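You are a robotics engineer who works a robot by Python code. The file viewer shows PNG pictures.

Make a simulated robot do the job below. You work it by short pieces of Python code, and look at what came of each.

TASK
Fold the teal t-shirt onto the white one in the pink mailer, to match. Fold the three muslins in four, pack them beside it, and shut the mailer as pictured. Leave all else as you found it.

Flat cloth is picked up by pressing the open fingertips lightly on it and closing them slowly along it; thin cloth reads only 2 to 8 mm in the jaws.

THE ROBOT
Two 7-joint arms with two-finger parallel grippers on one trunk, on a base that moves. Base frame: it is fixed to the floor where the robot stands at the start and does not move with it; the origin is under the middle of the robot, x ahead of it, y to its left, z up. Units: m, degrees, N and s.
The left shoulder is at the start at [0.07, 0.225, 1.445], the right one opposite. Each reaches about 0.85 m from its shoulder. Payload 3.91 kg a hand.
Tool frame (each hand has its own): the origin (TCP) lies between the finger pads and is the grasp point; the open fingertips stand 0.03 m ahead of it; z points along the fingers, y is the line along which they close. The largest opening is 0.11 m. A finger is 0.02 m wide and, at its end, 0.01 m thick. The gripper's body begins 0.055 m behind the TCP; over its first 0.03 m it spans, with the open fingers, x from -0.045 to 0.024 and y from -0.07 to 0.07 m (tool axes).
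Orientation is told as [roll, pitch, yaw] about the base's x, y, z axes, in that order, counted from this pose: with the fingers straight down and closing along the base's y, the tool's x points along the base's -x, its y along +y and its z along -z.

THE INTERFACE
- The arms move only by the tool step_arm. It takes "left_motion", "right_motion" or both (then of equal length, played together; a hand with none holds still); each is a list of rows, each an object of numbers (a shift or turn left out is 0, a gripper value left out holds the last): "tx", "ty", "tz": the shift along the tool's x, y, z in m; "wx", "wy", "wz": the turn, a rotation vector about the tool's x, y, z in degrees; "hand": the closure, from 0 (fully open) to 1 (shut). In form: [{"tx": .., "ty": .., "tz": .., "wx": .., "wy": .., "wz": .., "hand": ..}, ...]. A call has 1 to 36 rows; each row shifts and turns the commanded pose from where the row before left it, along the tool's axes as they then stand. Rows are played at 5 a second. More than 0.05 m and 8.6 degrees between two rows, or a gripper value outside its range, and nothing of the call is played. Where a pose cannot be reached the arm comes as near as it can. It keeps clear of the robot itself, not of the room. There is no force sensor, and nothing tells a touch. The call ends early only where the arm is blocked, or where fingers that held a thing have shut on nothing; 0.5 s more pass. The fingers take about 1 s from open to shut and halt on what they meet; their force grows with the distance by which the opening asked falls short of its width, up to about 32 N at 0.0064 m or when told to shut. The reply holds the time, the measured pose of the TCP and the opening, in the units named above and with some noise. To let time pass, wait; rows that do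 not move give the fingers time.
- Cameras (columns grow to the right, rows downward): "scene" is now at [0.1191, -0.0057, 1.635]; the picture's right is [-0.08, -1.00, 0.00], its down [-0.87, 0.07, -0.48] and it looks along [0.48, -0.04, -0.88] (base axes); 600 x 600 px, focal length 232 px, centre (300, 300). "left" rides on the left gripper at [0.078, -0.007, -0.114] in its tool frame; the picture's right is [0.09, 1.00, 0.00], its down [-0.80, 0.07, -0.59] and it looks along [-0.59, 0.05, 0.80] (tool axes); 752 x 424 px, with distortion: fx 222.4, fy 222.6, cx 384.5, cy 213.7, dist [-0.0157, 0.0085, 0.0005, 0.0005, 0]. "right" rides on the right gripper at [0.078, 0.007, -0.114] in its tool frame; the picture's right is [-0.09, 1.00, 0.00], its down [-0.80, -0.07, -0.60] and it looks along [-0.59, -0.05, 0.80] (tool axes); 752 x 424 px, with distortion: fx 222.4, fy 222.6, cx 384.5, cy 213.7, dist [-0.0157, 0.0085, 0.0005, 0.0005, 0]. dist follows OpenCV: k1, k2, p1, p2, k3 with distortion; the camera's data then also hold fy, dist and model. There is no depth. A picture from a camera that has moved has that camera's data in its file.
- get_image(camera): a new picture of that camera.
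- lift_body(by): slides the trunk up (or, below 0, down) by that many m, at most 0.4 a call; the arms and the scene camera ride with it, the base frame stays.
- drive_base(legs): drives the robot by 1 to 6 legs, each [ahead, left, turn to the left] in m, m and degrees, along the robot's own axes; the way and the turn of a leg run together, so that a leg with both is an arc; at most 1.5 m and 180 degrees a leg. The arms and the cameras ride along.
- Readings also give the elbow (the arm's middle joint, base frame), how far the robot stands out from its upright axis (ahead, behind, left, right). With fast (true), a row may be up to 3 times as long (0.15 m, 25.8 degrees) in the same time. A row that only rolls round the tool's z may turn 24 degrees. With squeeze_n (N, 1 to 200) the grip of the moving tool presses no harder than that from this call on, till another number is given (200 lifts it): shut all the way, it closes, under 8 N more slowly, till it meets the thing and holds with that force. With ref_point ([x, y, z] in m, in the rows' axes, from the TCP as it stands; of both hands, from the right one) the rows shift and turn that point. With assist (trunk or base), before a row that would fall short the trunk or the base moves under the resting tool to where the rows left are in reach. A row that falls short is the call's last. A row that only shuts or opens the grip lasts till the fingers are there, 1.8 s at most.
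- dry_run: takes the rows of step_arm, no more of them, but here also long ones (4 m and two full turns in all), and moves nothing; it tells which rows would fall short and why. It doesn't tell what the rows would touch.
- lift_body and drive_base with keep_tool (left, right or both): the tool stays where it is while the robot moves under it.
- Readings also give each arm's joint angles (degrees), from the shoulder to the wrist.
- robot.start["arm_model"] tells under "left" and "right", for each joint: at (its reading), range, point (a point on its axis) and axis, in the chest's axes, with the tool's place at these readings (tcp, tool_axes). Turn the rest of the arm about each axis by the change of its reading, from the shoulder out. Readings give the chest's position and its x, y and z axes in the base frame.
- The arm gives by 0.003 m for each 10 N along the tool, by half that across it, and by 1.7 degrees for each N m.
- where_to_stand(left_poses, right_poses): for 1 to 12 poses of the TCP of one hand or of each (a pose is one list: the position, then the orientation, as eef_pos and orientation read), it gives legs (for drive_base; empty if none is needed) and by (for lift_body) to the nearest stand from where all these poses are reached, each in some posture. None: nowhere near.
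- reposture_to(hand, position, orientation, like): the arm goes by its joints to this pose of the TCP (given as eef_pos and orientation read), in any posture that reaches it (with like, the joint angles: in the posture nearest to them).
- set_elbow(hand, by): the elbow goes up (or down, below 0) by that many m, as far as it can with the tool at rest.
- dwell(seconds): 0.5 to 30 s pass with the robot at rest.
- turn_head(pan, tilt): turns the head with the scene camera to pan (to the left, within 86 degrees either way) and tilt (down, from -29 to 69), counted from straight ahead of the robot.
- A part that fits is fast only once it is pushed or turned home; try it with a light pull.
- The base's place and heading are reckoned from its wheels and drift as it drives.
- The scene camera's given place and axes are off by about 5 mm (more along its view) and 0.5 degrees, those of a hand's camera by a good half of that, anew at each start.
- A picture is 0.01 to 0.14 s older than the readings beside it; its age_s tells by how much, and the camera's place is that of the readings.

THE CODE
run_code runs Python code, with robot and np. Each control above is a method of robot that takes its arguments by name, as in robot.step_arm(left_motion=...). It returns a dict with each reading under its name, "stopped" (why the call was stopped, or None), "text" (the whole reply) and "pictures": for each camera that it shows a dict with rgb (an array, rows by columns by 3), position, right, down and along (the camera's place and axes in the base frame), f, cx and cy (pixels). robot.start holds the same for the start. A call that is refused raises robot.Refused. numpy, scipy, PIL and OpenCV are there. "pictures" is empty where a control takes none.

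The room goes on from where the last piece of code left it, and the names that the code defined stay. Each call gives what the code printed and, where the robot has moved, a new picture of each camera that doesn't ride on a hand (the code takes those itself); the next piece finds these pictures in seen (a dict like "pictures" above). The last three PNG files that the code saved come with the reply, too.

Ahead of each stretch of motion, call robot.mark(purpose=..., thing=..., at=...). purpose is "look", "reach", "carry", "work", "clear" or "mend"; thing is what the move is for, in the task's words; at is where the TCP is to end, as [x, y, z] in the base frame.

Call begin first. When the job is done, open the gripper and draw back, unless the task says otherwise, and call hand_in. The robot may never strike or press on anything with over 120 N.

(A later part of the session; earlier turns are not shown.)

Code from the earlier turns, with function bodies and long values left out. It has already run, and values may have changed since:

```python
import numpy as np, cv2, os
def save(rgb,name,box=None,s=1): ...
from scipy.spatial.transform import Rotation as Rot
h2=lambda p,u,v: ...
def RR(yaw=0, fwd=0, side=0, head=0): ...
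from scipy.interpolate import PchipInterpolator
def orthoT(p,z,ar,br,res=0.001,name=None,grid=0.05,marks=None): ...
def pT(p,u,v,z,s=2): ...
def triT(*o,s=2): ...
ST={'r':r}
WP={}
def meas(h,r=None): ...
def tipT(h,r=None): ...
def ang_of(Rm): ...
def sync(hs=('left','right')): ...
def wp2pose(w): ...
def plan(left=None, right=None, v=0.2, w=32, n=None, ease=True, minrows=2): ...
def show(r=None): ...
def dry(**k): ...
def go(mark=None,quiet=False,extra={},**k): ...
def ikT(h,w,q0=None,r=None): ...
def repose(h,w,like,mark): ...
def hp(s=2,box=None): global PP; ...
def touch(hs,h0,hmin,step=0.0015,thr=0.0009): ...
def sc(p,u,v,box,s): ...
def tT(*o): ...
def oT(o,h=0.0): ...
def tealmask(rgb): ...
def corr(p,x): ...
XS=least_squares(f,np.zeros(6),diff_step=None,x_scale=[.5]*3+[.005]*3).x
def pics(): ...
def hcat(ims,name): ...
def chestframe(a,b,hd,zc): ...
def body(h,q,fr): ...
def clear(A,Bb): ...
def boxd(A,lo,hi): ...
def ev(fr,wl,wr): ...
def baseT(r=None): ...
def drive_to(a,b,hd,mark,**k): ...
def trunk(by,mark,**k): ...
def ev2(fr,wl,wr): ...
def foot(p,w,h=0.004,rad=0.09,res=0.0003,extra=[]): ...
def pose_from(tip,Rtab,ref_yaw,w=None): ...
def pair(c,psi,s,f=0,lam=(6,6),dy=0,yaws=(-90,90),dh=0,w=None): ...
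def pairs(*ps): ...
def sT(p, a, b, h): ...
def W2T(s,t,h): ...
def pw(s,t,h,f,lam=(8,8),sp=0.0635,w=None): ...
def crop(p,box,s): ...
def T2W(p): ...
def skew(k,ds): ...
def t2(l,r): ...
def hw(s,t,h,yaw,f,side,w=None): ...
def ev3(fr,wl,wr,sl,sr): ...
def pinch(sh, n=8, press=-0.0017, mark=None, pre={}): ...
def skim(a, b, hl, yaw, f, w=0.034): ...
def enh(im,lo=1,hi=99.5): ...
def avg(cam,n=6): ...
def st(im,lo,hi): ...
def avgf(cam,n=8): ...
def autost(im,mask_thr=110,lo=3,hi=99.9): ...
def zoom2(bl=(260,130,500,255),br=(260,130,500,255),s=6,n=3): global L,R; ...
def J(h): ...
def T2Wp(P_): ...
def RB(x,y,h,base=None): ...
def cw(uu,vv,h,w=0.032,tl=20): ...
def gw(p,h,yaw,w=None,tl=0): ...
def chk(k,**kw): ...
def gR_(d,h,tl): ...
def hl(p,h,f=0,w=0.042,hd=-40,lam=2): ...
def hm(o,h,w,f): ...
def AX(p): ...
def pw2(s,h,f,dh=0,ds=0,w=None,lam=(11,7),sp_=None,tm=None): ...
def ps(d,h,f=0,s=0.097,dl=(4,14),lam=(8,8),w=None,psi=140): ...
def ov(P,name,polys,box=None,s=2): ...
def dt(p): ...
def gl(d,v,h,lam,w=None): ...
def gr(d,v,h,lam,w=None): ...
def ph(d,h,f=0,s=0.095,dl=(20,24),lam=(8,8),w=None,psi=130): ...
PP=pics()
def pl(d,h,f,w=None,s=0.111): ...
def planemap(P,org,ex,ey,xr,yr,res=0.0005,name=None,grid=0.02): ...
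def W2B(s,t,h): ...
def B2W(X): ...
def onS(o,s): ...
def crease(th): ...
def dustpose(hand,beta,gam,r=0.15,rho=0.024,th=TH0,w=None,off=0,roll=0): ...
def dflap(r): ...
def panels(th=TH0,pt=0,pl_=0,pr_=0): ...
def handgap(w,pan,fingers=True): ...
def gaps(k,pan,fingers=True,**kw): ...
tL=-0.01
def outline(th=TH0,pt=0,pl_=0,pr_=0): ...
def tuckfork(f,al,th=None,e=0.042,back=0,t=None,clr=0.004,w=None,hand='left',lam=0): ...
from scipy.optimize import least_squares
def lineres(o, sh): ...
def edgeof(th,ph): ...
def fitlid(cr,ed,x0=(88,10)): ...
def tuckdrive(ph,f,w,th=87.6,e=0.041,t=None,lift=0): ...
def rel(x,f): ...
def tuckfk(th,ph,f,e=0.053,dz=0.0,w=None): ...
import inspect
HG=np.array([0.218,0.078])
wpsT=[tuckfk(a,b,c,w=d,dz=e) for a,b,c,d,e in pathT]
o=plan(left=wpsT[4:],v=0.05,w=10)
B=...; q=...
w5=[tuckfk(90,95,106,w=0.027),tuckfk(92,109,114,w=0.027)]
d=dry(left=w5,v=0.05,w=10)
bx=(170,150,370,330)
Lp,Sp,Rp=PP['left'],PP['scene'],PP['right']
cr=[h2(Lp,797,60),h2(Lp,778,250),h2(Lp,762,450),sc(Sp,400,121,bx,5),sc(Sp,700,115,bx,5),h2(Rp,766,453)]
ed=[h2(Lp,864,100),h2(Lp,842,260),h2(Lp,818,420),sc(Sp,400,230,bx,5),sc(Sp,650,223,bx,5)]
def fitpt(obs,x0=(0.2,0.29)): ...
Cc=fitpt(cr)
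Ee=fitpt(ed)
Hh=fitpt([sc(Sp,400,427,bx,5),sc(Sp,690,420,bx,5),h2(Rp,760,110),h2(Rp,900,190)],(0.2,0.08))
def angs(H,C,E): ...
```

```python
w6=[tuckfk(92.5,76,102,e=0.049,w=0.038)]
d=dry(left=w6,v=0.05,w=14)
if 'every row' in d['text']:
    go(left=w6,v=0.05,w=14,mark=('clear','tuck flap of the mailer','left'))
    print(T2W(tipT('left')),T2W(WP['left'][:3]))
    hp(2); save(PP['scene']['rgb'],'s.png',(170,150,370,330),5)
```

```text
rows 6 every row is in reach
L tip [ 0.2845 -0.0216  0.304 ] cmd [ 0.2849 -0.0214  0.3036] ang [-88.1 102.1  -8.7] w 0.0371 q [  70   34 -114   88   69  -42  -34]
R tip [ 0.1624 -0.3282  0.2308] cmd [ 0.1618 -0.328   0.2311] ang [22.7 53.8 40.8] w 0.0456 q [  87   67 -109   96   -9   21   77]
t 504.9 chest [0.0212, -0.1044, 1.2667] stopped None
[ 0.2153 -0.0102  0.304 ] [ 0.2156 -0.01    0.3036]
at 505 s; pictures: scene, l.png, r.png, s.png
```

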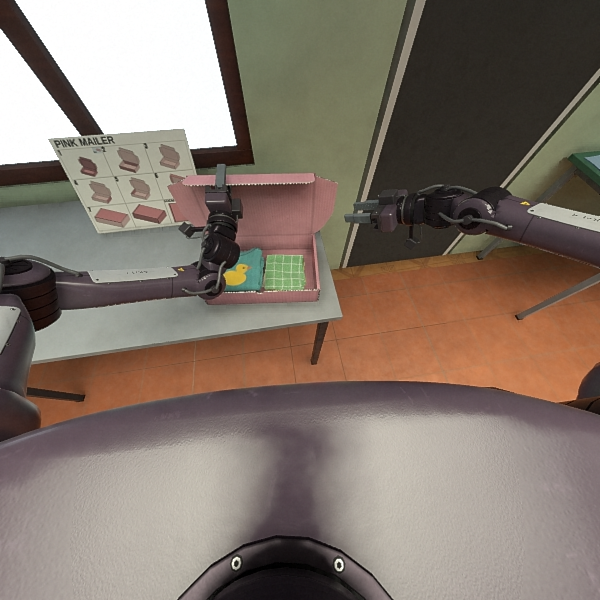

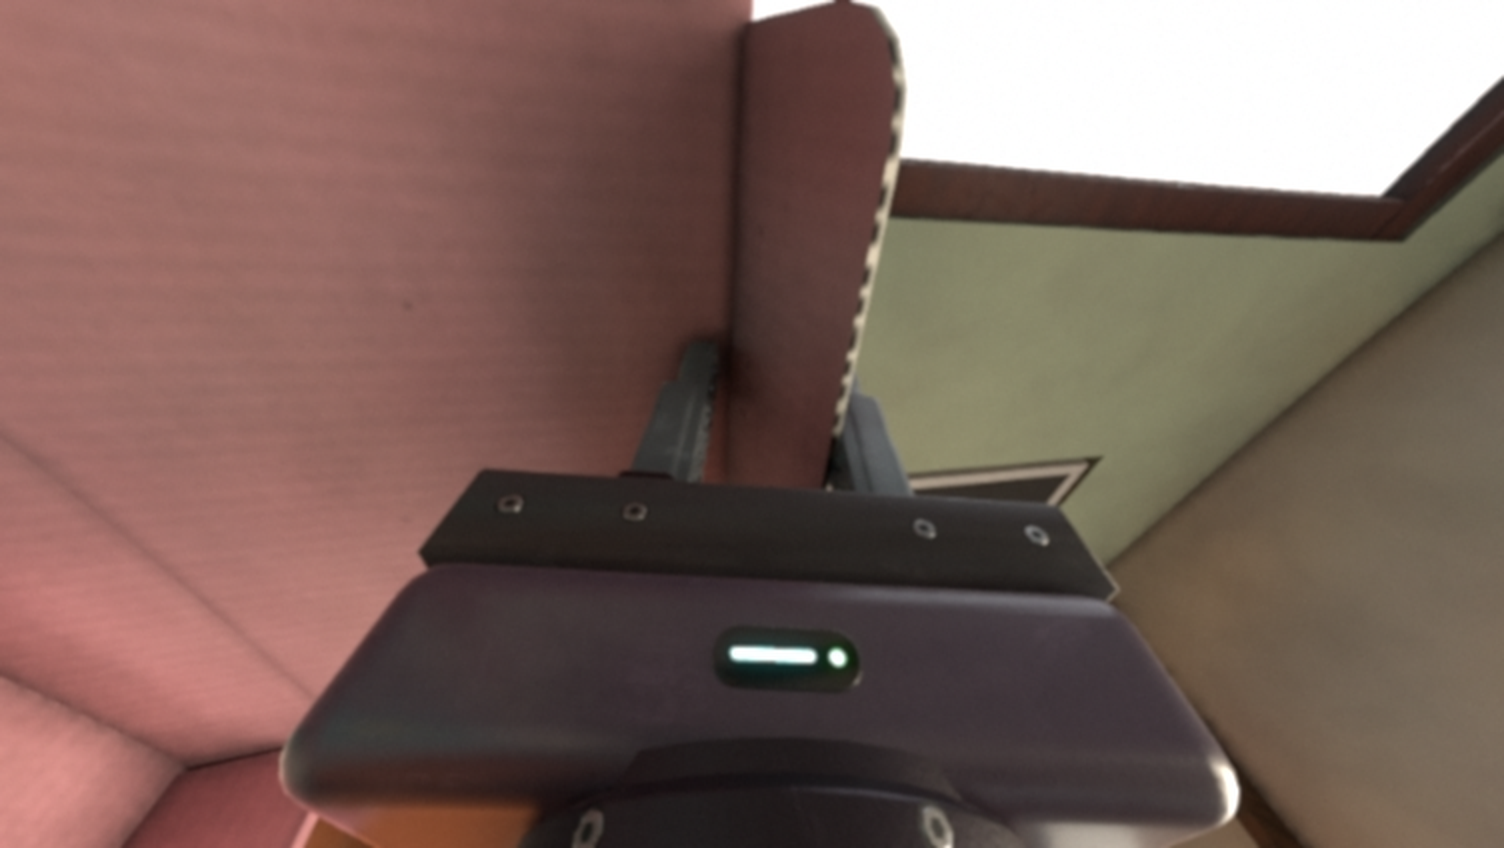

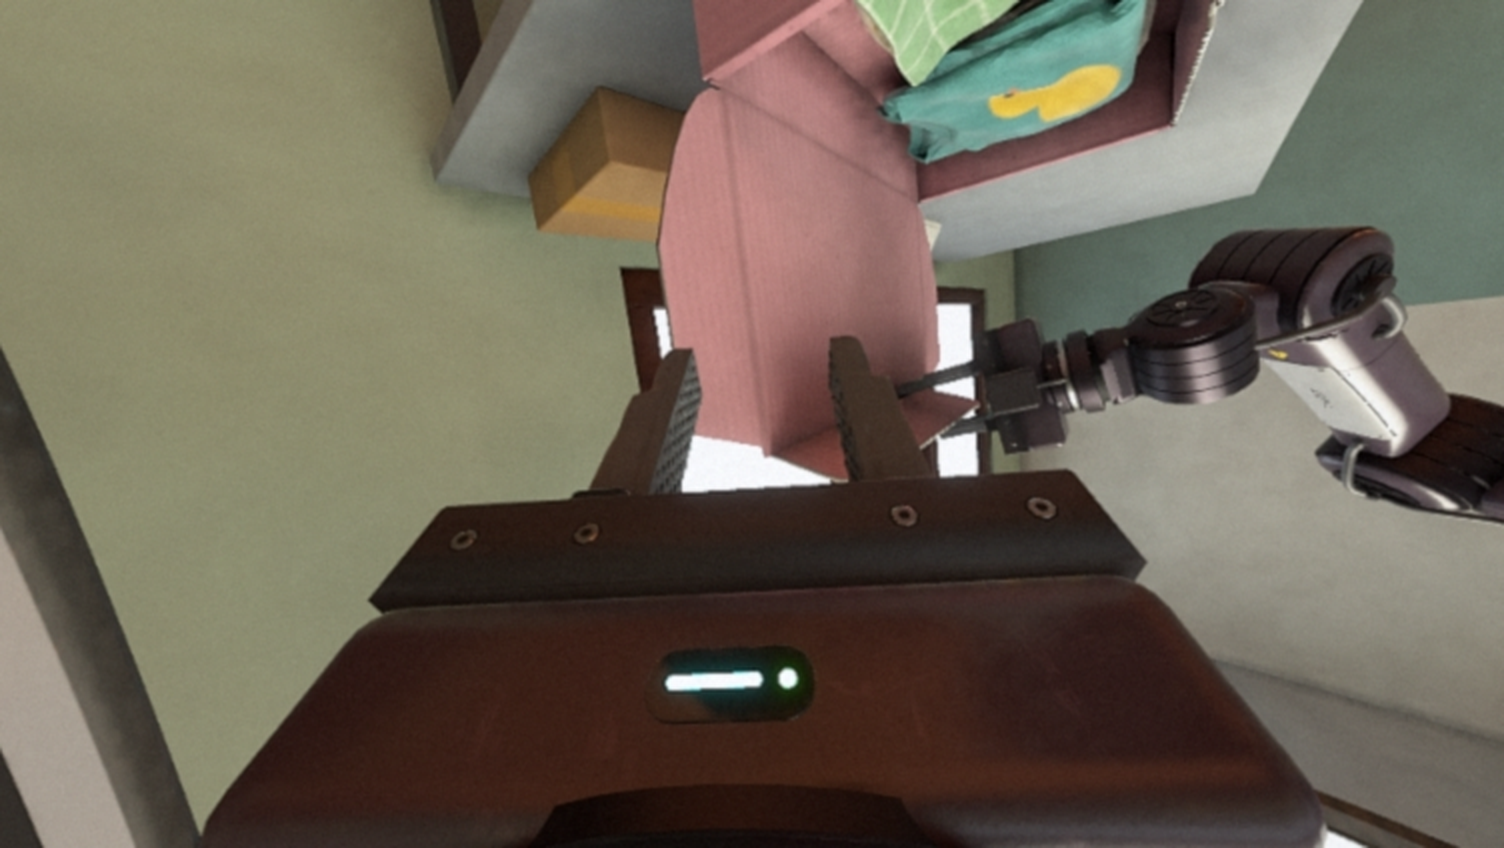

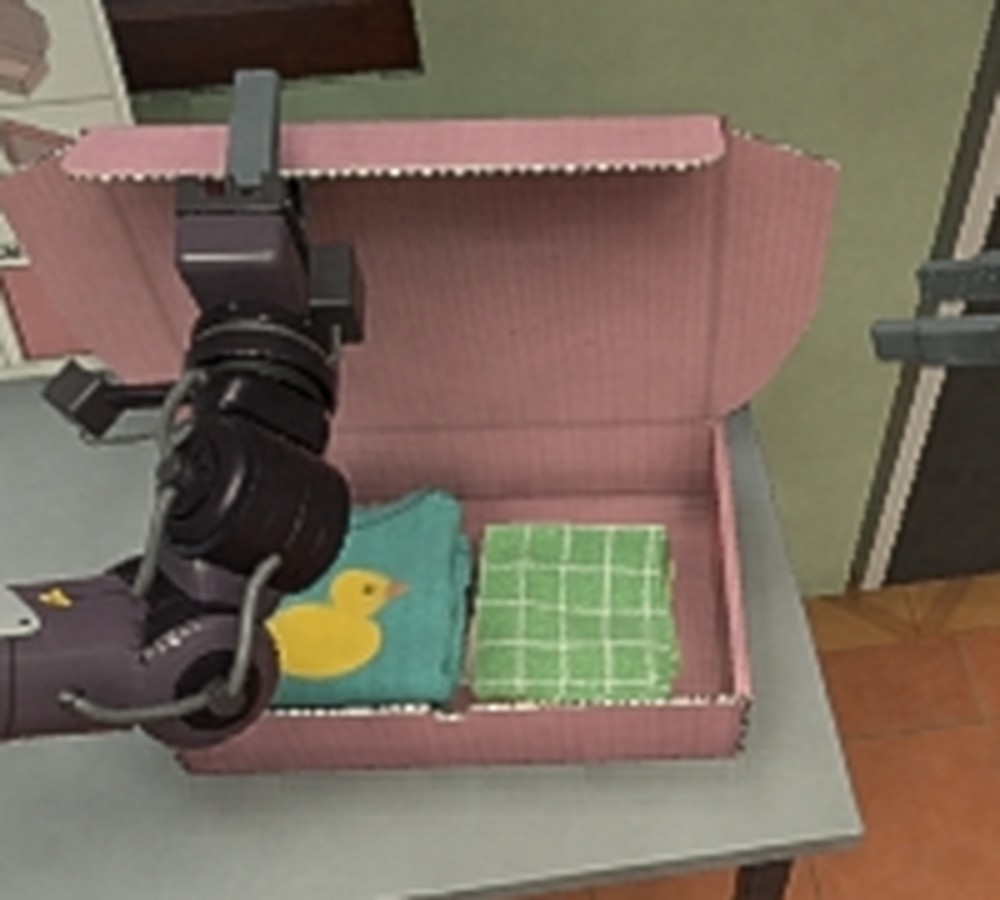

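```python
Sp=corr(avgf('scene',6),XS); Rp=avgf('right',4); Lp=avgf('left',4)
def outline2(th,pt,pl_,pr_,sf=-0.002):
    o=outline(th,pt,pl_,pr_)[:-1]
    o.append(([W2T(*x) for x in [(HG[0]-0.002,0.087,0.077),(sf,0.087,0.077),(sf,-0.243,0.077),(HG[0]-0.002,-0.243,0.077)]],'cyan'))
    return o
ov(Sp,'s.png',outline2(92.5,76,0,0),(155,160,355,320),7)
ov(Rp,'r.png',outline2(92.5,76,0,0),(300,0,640,260),4)
```

```text
at 505 s; pictures: s.png, r.png
```

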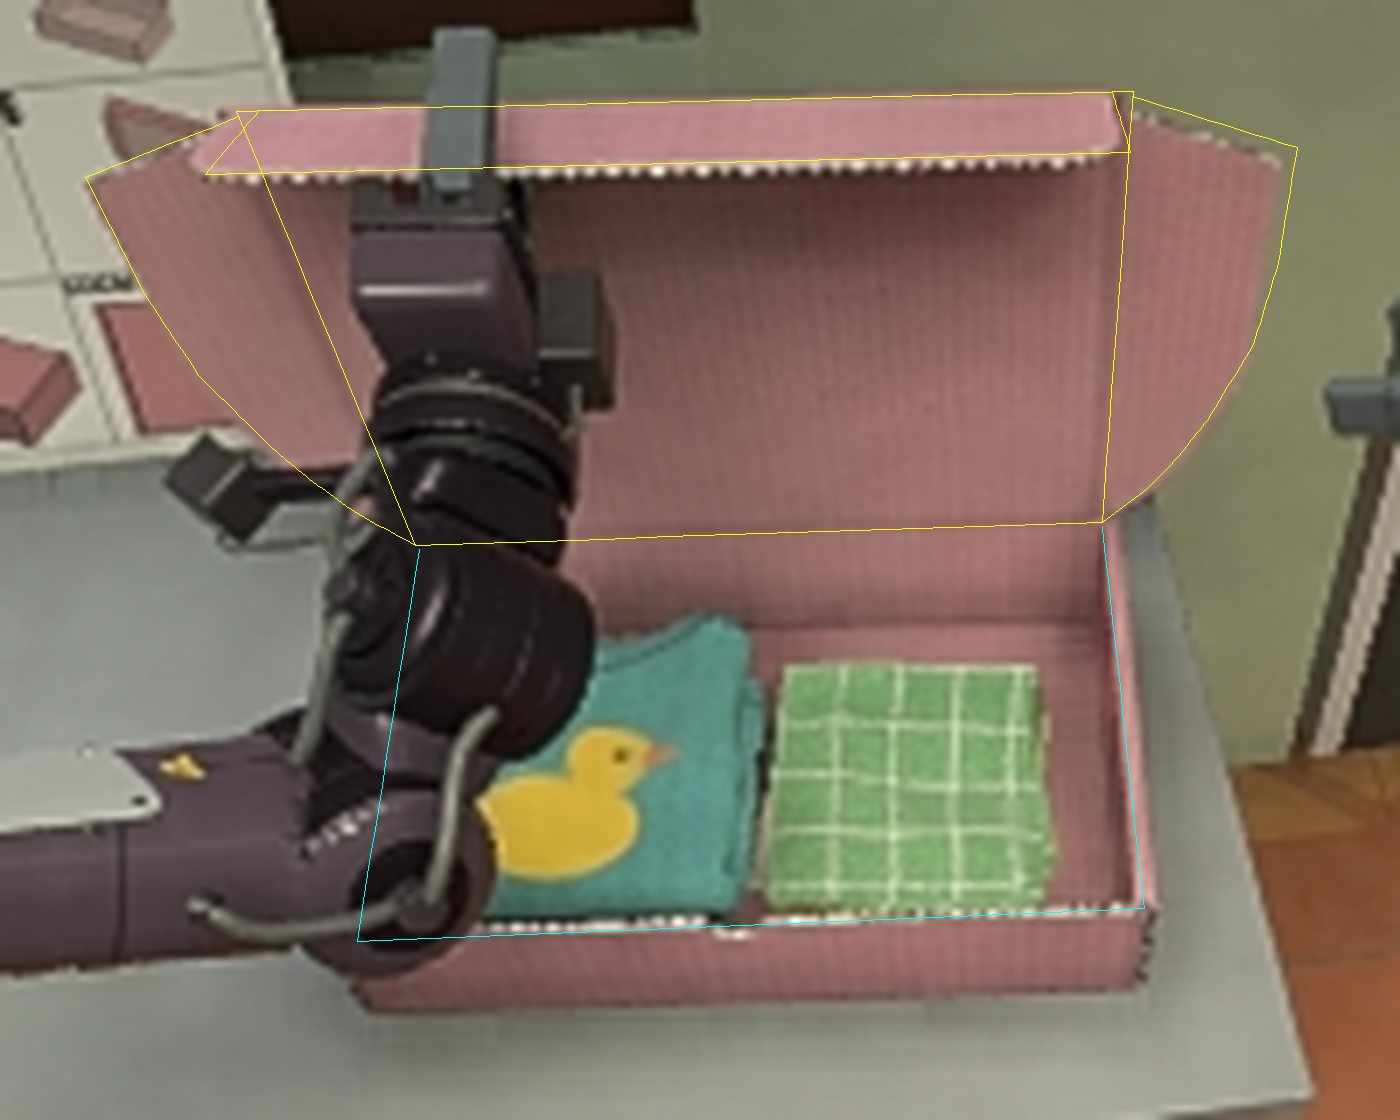

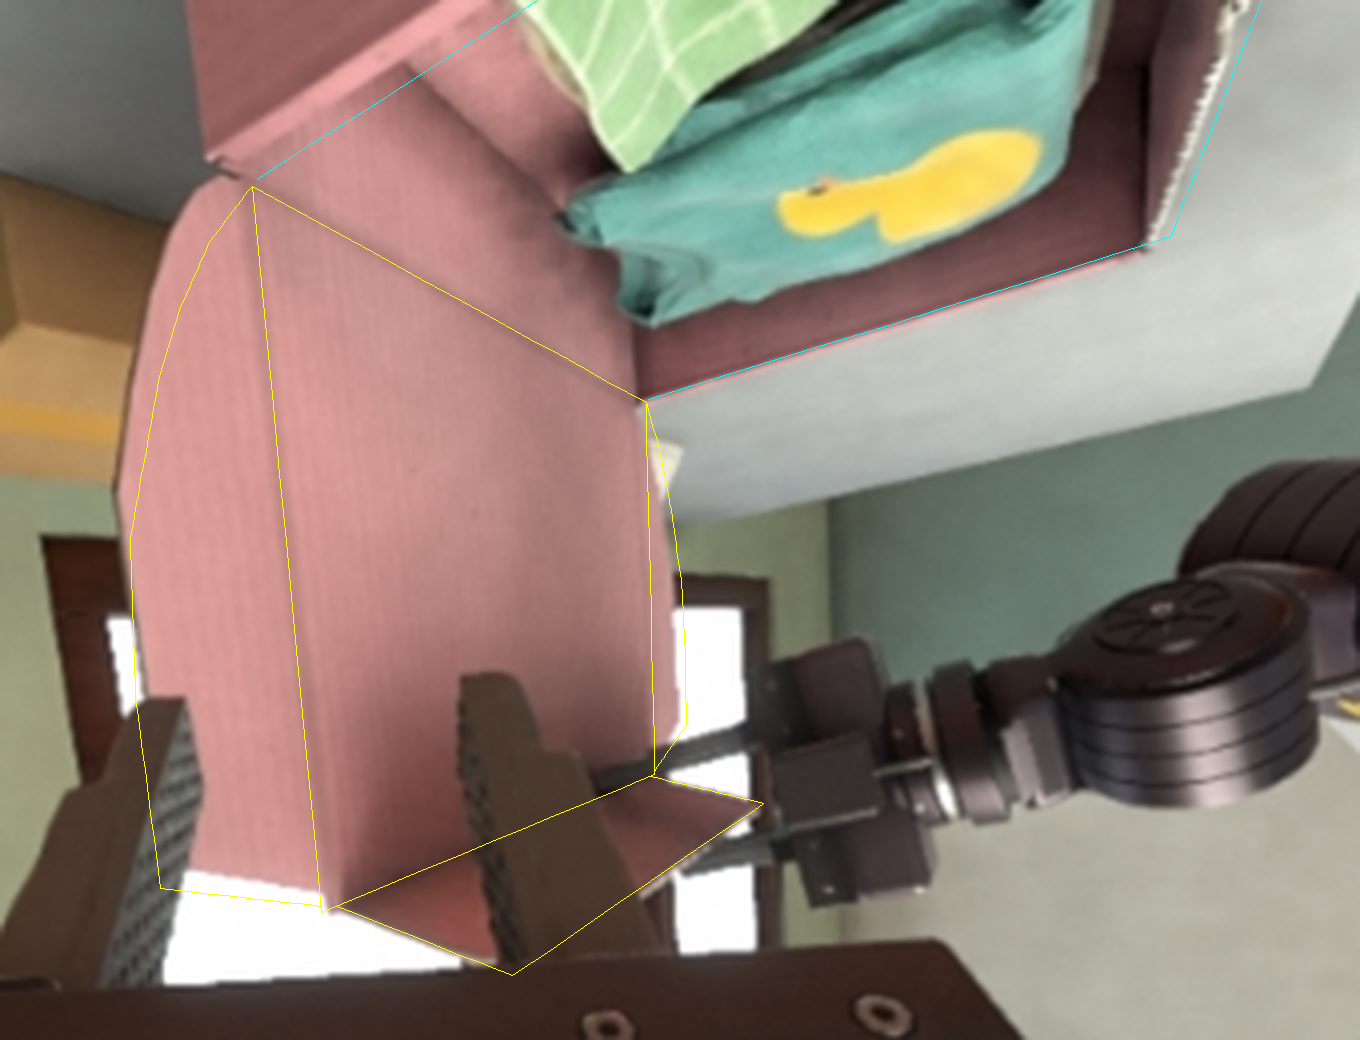

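```python
from scipy.spatial.transform import Slerp, RotationSpline
def Rtab(w): return RR(w[3],w[4],w[5],0)
def dense(h,ws,m=4,w0=None):
    # smooth path through waypoints, orientation by rotation spline; returns denser waypoints
    A=[np.array(WP[h] if w0 is None else w0,float)]
    for x in ws: A.append(np.array([A[-1][i] if x[i] is None else x[i] for i in range(7)],float))
    A=np.array(A); T=np.arange(len(A)); ts=np.linspace(0,len(A)-1,(len(A)-1)*m+1)[1:]
    Rs=Slerp(T,Rot.from_matrix([Rtab(a) for a in A]))(ts).as_matrix()
    P=PchipInterpolator(T,A[:,[0,1,2,6]])(ts) if len(A)>2 else A[0,[0,1,2,6]]+(A[1]-A[0])[[0,1,2,6]]*ts[:,None]
    out=[]; prev=A[0]
    for p,Rm in zip(P,Rs):
        w=pose_from(p[:3],Rm,prev[3],p[3]); w[4]+=360*round((prev[4]-w[4])/360); out.append(w); prev=w
    return out
WP['left'][6]=0.038
a1=tuckfk(92.5,63,96,e=0.046,w=0.048)
a2=tuckfk(92.5,63,92,e=-0.018,w=0.05)
a4=dustpose('left',20,65,rho=0.11,w=0.045)
a3=dense('left',[a4],2,a2)[0]; a3[:3]=W2T(0.125,0.11,0.275)
pl=dense('left',[a1,a2,a3,a4],3)
for x in pl: print(T2W(x[:3]),np.round(x[3:],3))
d=dry(left=pl,v=0.15,w=35)
gaps(dict(left=pl),panels(92.5,70,0,0),v=0.15,w=35)
o=plan(left=pl,v=0.15,w=35); q=J('left')
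for wq in o['left'][1][::2]:
    q,e=ikT('left',wq,q); print(np.round(q),round(e,3))
```

```text
[ 0.2173 -0.01    0.3056] [-8.84160e+01  1.00123e+02 -8.91000e+00  4.20000e-02]
[ 0.2179 -0.01    0.3065] [-8.8730e+01  9.8099e+01 -8.9590e+00  4.6000e-02]
[ 0.218  -0.01    0.3067] [-8.9046e+01  9.6075e+01 -8.9980e+00  4.8000e-02]
[ 0.2024 -0.0112  0.3058] [-8.9258e+01  9.4725e+01 -9.0180e+00  4.9000e-02]
[ 0.1723 -0.0124  0.3034] [-8.9469e+01  9.3375e+01 -9.0330e+00  5.0000e-02]
[ 0.1527 -0.01    0.3002] [-8.9682e+01  9.2025e+01 -9.0430e+00  5.0000e-02]
[0.1439 0.017  0.2945] [-8.1452e+01  8.0223e+01 -1.5425e+01  5.0000e-02]
[0.1329 0.0671 0.2856] [-7.4447e+01  6.9001e+01 -2.3285e+01  4.9000e-02]
[0.125 0.11  0.275] [-6.8821e+01  5.8081e+01 -3.2266e+01  4.8000e-02]
[0.1313 0.1393 0.2626] [-6.4843e+01  4.6941e+01 -4.2031e+01  4.7000e-02]
[0.1547 0.167  0.2473] [-6.3196e+01  3.4601e+01 -5.2234e+01  4.6000e-02]
[0.1883 0.1904 0.2298] [-6.5758e+01  1.8885e+01 -6.2407e+01  4.5000e-02]
rows 19 every row is in reach
left 19 {'lid': (0.0041, 'f-', 0), 'tuck': (0.0043, 'g+', 0), 'dl': (0.0421, 'f+', 16), 'dr': (0.2024, 'rail', 0), 'box': (0.1352, 'body', 0)}
[  71.   36. -112.   90.   63.  -44.  -32.] 0.0
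[  72.   41. -113.  103.   66.  -50.  -39.] 0.0
[  73.   52. -111.  113.   52.  -50.  -27.] 0.0
[  77.   66. -104.  119.   18.  -41.    4.] 0.0
[  81.   77. -101.  118.   -2.  -24.   23.] 0.0
[ 84.  81. -99. 112. -13.  -5.  34.] 0.0
[ 85.  79. -98. 101. -20.  14.  41.] 0.0
[ 86.  72. -98.  85. -26.  33.  45.] 0.0
[  87.   59. -103.   60.  -30.   56.   47.] 0.0
[  83.   43. -111.   31.  -23.   79.   56.] 0.0
at 505 s; pictures: scene
```

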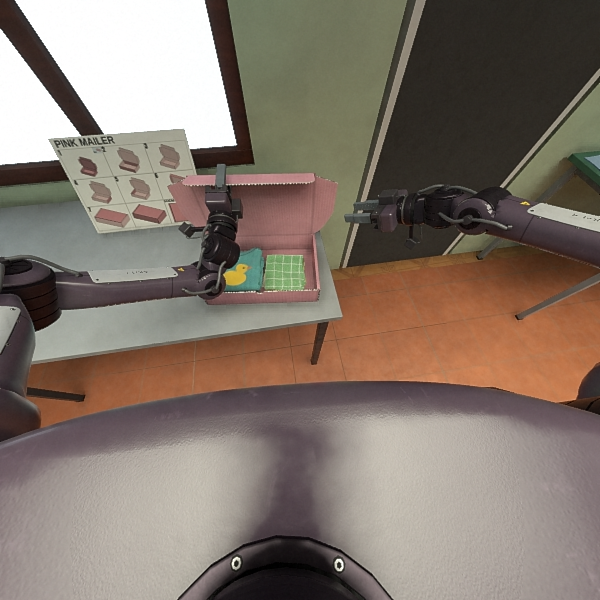

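```python
a4=dustpose('left',37,65,rho=0.11,w=0.045)
a3=dense('left',[a4],2,a2)[0]; a3[:3]=W2T(0.122,0.10,0.275)
pl=dense('left',[a1,a2,a3,a4],3)
d=dry(left=pl,v=0.15,w=35)
gaps(dict(left=pl),panels(92.5,70,0,0),v=0.15,w=35)
if 'every row' in d['text']:
    go(left=pl[:3],v=0.05,w=14,mark=('clear','tuck flap of the mailer','left'),quiet=True)
    print(T2W(tipT('left')),T2W(WP['left'][:3]))
    Lp=avgf('left',2); save(Lp['rgb'],'l.png',(300,0,520,260),4)
```

```text
rows 18 every row is in reach
left 18 {'lid': (0.0041, 'f-', 0), 'tuck': (0.0044, 'g+', 0), 'dl': (0.0525, 'f+', 17), 'dr': (0.2024, 'rail', 0), 'box': (0.1354, 'body', 0)}
[ 0.2173 -0.0102  0.3073] [ 0.218  -0.01    0.3067]
at 506 s; pictures: scene, l.png
```

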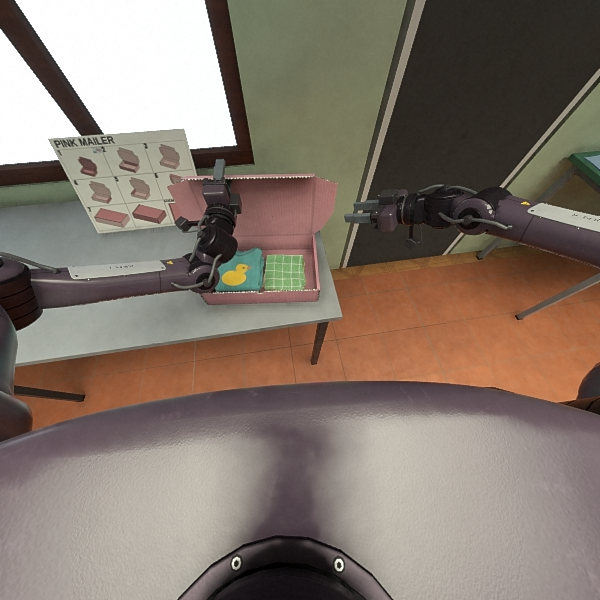

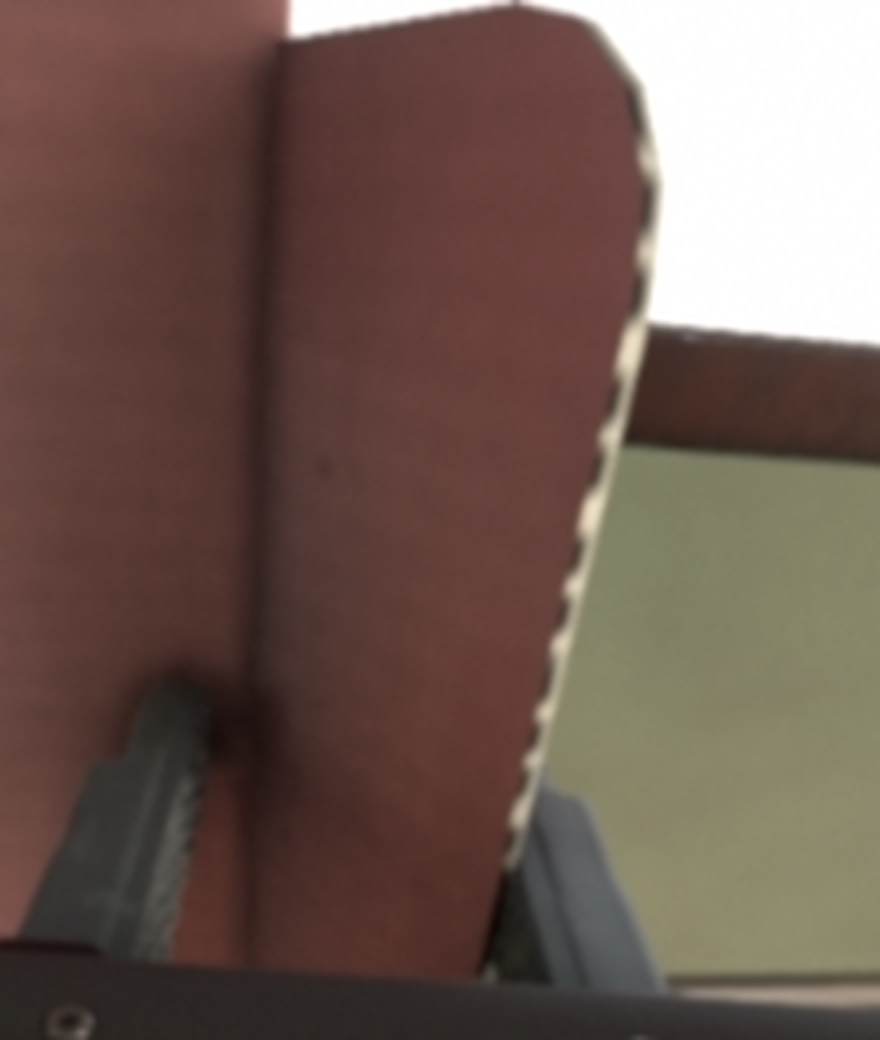

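```python
Sp=corr(avgf('scene',6),XS); Rp=avgf('right',4)
bl=(300,0,520,260)
cr=[sc(Lp,272,80,bl,4),sc(Lp,260,500,bl,4),sc(Lp,250,900,bl,4)]
ed=[sc(Lp,645,230,bl,4),sc(Lp,590,500,bl,4),sc(Lp,520,830,bl,4)]
x=fitlid(cr,ed,(92,66)); rel(x,96)
ov(Sp,'s.png',outline2(x[0],x[1],0,0),(155,160,355,320),7)
save(Rp['rgb'],'r.png',(400,150,540,250),8)
```

```text
theta,phi [89.7 65.3] res [ 0.0007  0.0004 -0.0003  0.0009  0.0001 -0.001 ]
e 0.059 edge to rear finger 0.0053 front tip: along flap -0.0061 off flap 0.0062 alpha 30.4
at 506 s; pictures: s.png, r.png
```

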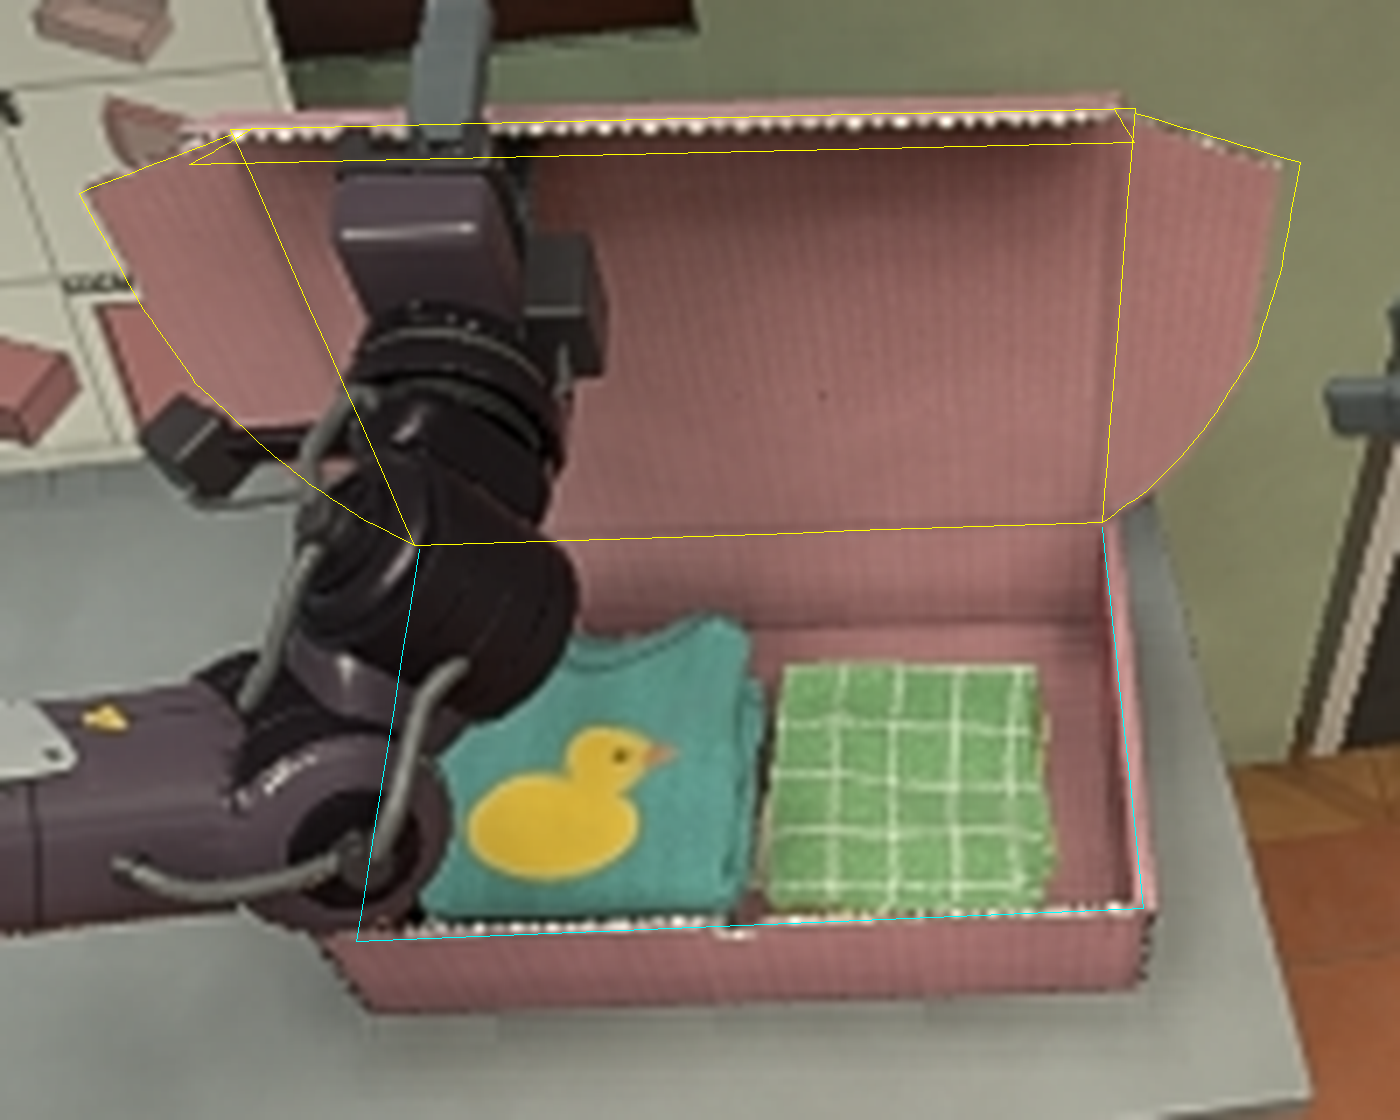

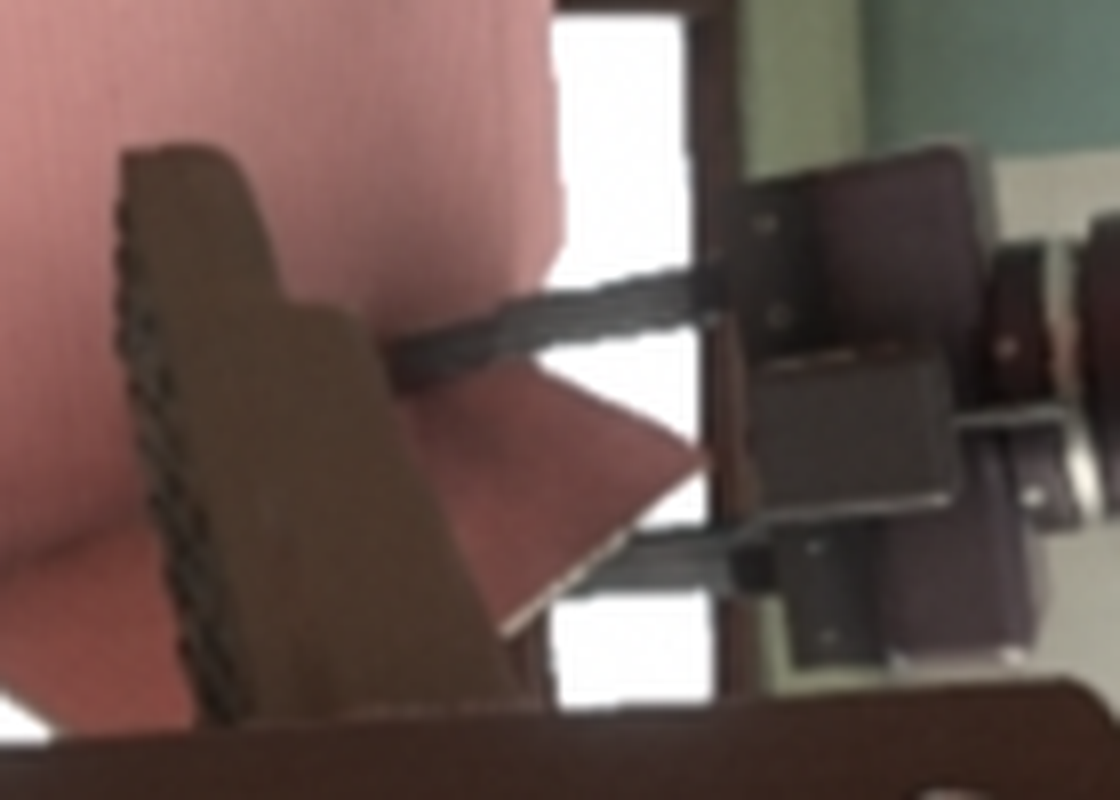

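```python
w=WP['left'].copy(); tp=T2W(w[:3])
a1b=hw(tp[0]-0.003,tL,tp[2]+0.007,-90,94,0,0.066)
go(left=[a1b],n=4,mark=('clear','tuck flap of the mailer','left'),quiet=True)
print(T2W(tipT('left')),T2W(WP['left'][:3]),ST['r']['left_gripper_width'])
Lp=avgf('left',2); save(Lp['rgb'],'l.png',(300,0,520,260),4)
Sp=corr(avgf('scene',6),XS); Rp=avgf('right',4)
ov(Sp,'s.png',outline2(92.5,60,0,0),(155,160,355,320),7)
ov(Rp,'r.png',outline2(92.5,60,0,0),(400,150,540,250),8)
```

```text
[ 0.2145 -0.0099  0.3138] [ 0.215  -0.01    0.3137] 0.0663
at 508 s; pictures: scene, l.png, s.png, r.png
```

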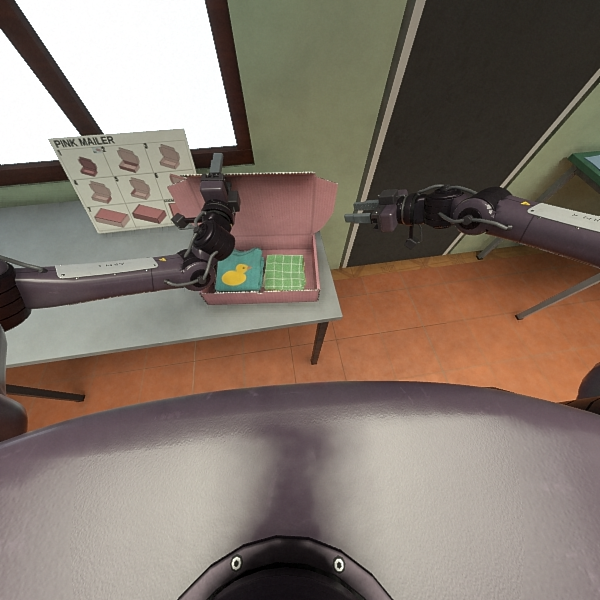

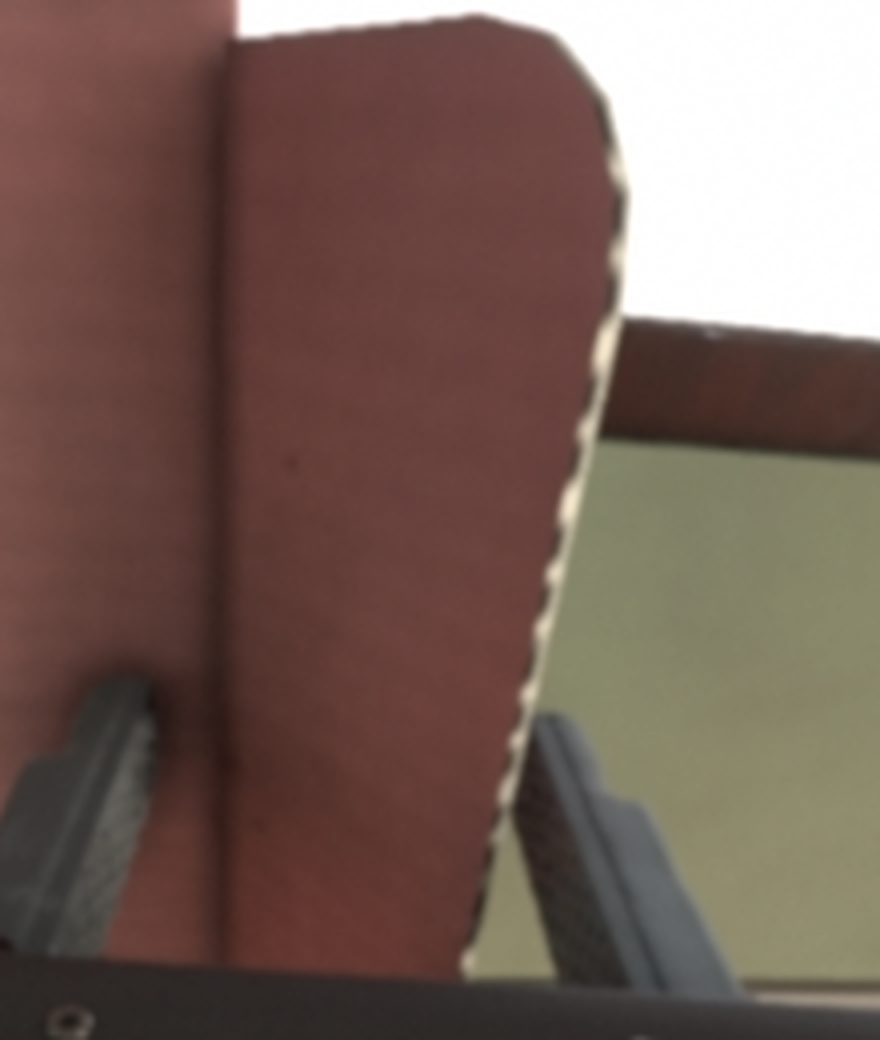

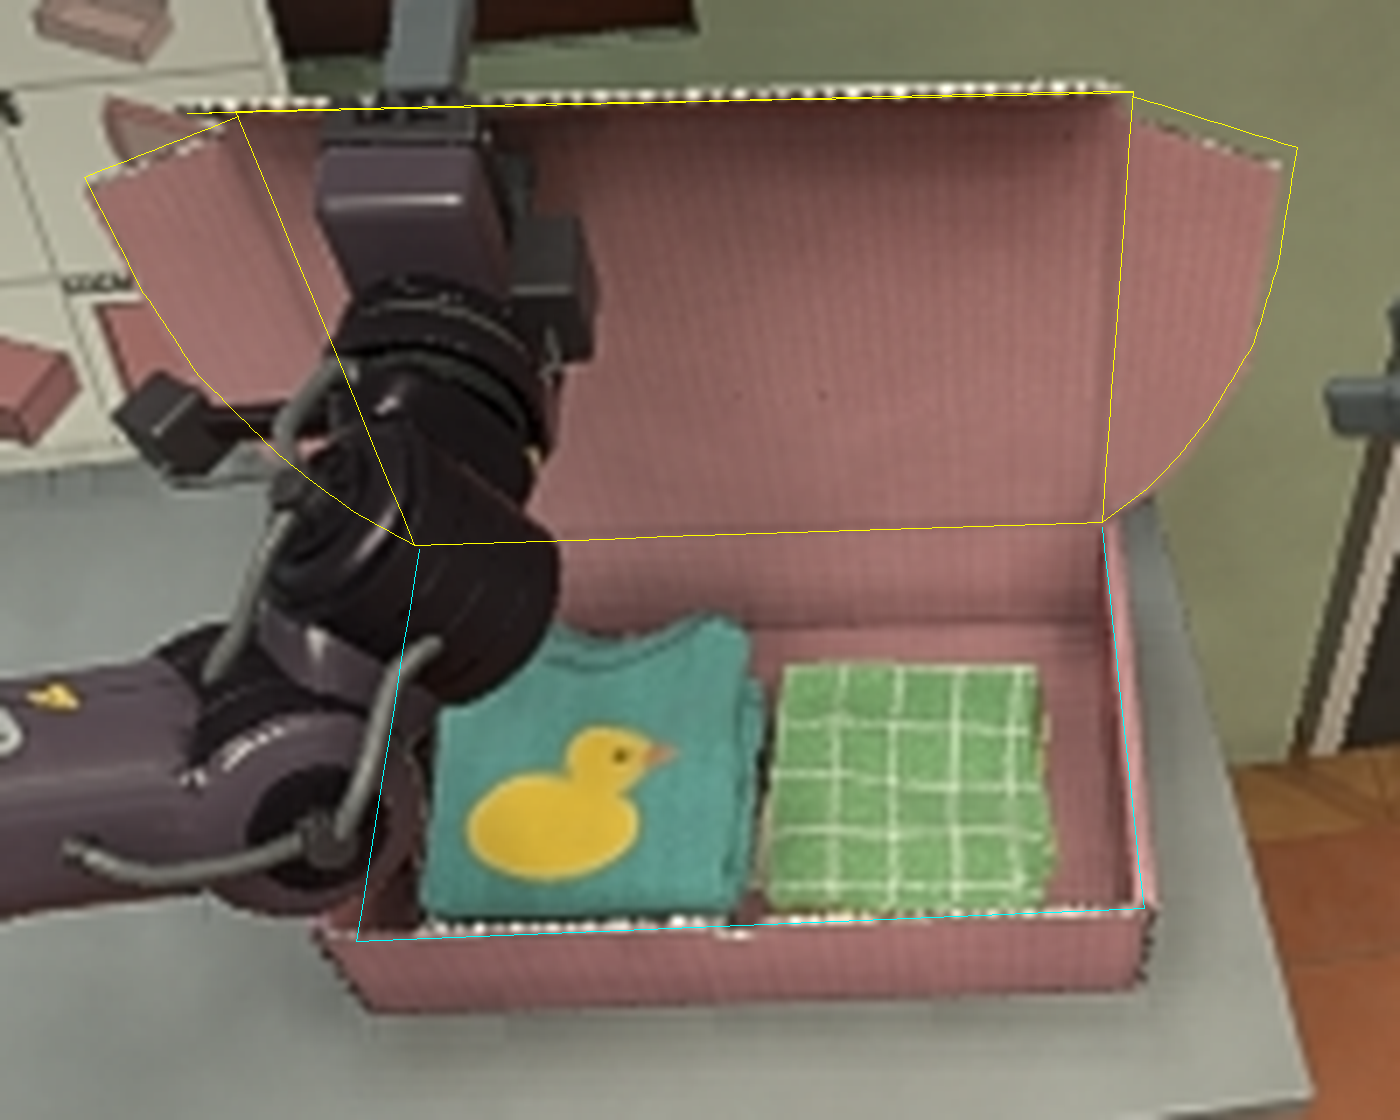

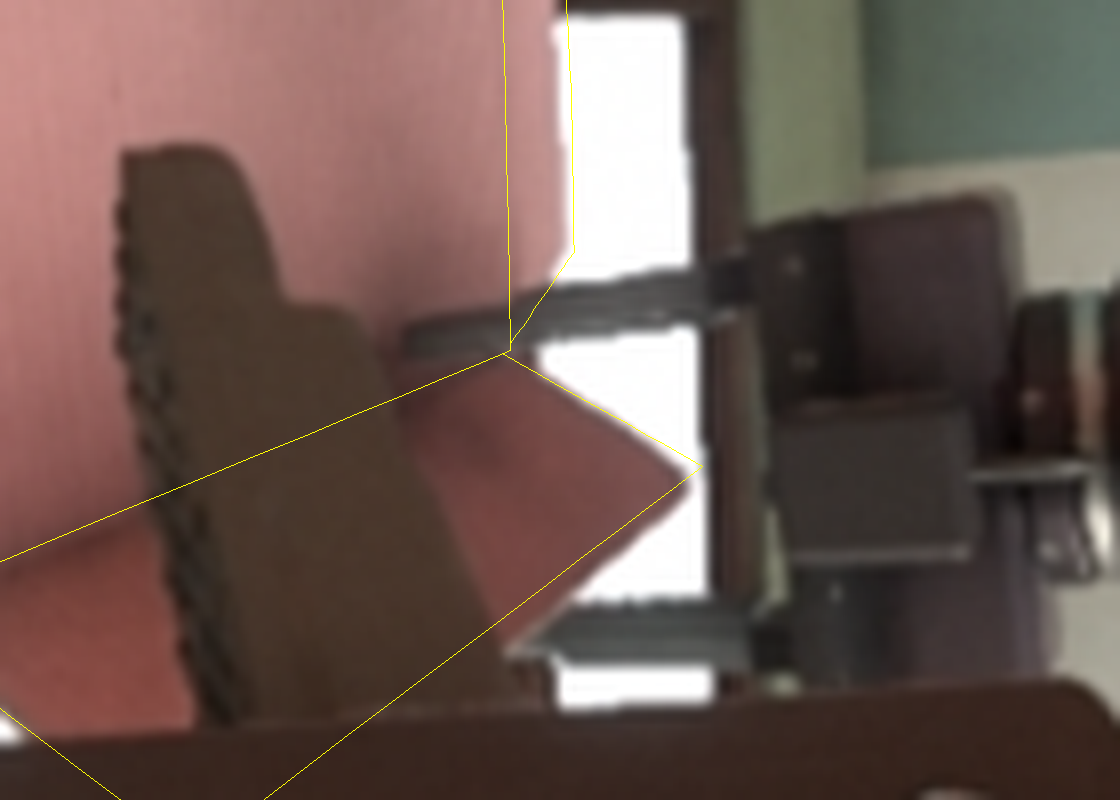

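```python
tp=T2W(WP['left'][:3])
a2=hw(tp[0]-0.06,tL,tp[2]-0.004,-90,90,0,0.06)
a4=dustpose('left',37,65,rho=0.11,w=0.045)
a3=dense('left',[a4],2,a2)[0]; a3[:3]=W2T(0.125,0.10,0.277)
pl=dense('left',[a2,a3,a4],3)
d=dry(left=pl,v=0.15,w=35)
gaps(dict(left=pl),panels(92.5,58,0,0),v=0.15,w=35)
if 'every row' in d['text']:
    go(left=pl,v=0.15,w=35,mark=('reach','left dust flap of the mailer','left'))
    Sp=corr(avgf('scene',8),XS); Rp=avgf('right',4); Lp=avgf('left',4)
    ov(Sp,'s.png',outline2(92.5,58,0,0),(155,160,355,320),7)
    save(Lp['rgb'],'l.png',(120,0,460,260),4); save(Rp['rgb'],'r.png',(300,0,640,260),4)
```

```text
rows 17 every row is in reach
left 17 {'lid': (0.0234, 'f-', 0), 'tuck': (0.0144, 'f+', 1), 'dl': (0.0525, 'f+', 16), 'dr': (0.212, 'rail', 0), 'box': (0.1573, 'f-', 16)}
L tip [0.2583 0.1708 0.2313] cmd [0.2587 0.1699 0.2313] ang [-39.3  41.5 -52.9] w 0.0452 q [ 77  68 -92  73 -24  43  63]
R tip [ 0.1623 -0.3276  0.231 ] cmd [ 0.1618 -0.328   0.2311] ang [22.9 53.7 40.8] w 0.0456 q [  87   67 -109   96   -9   21   77]
t 511.5 chest [0.0212, -0.1035, 1.2661] stopped None
at 511 s; pictures: scene, s.png, l.png, r.png
```

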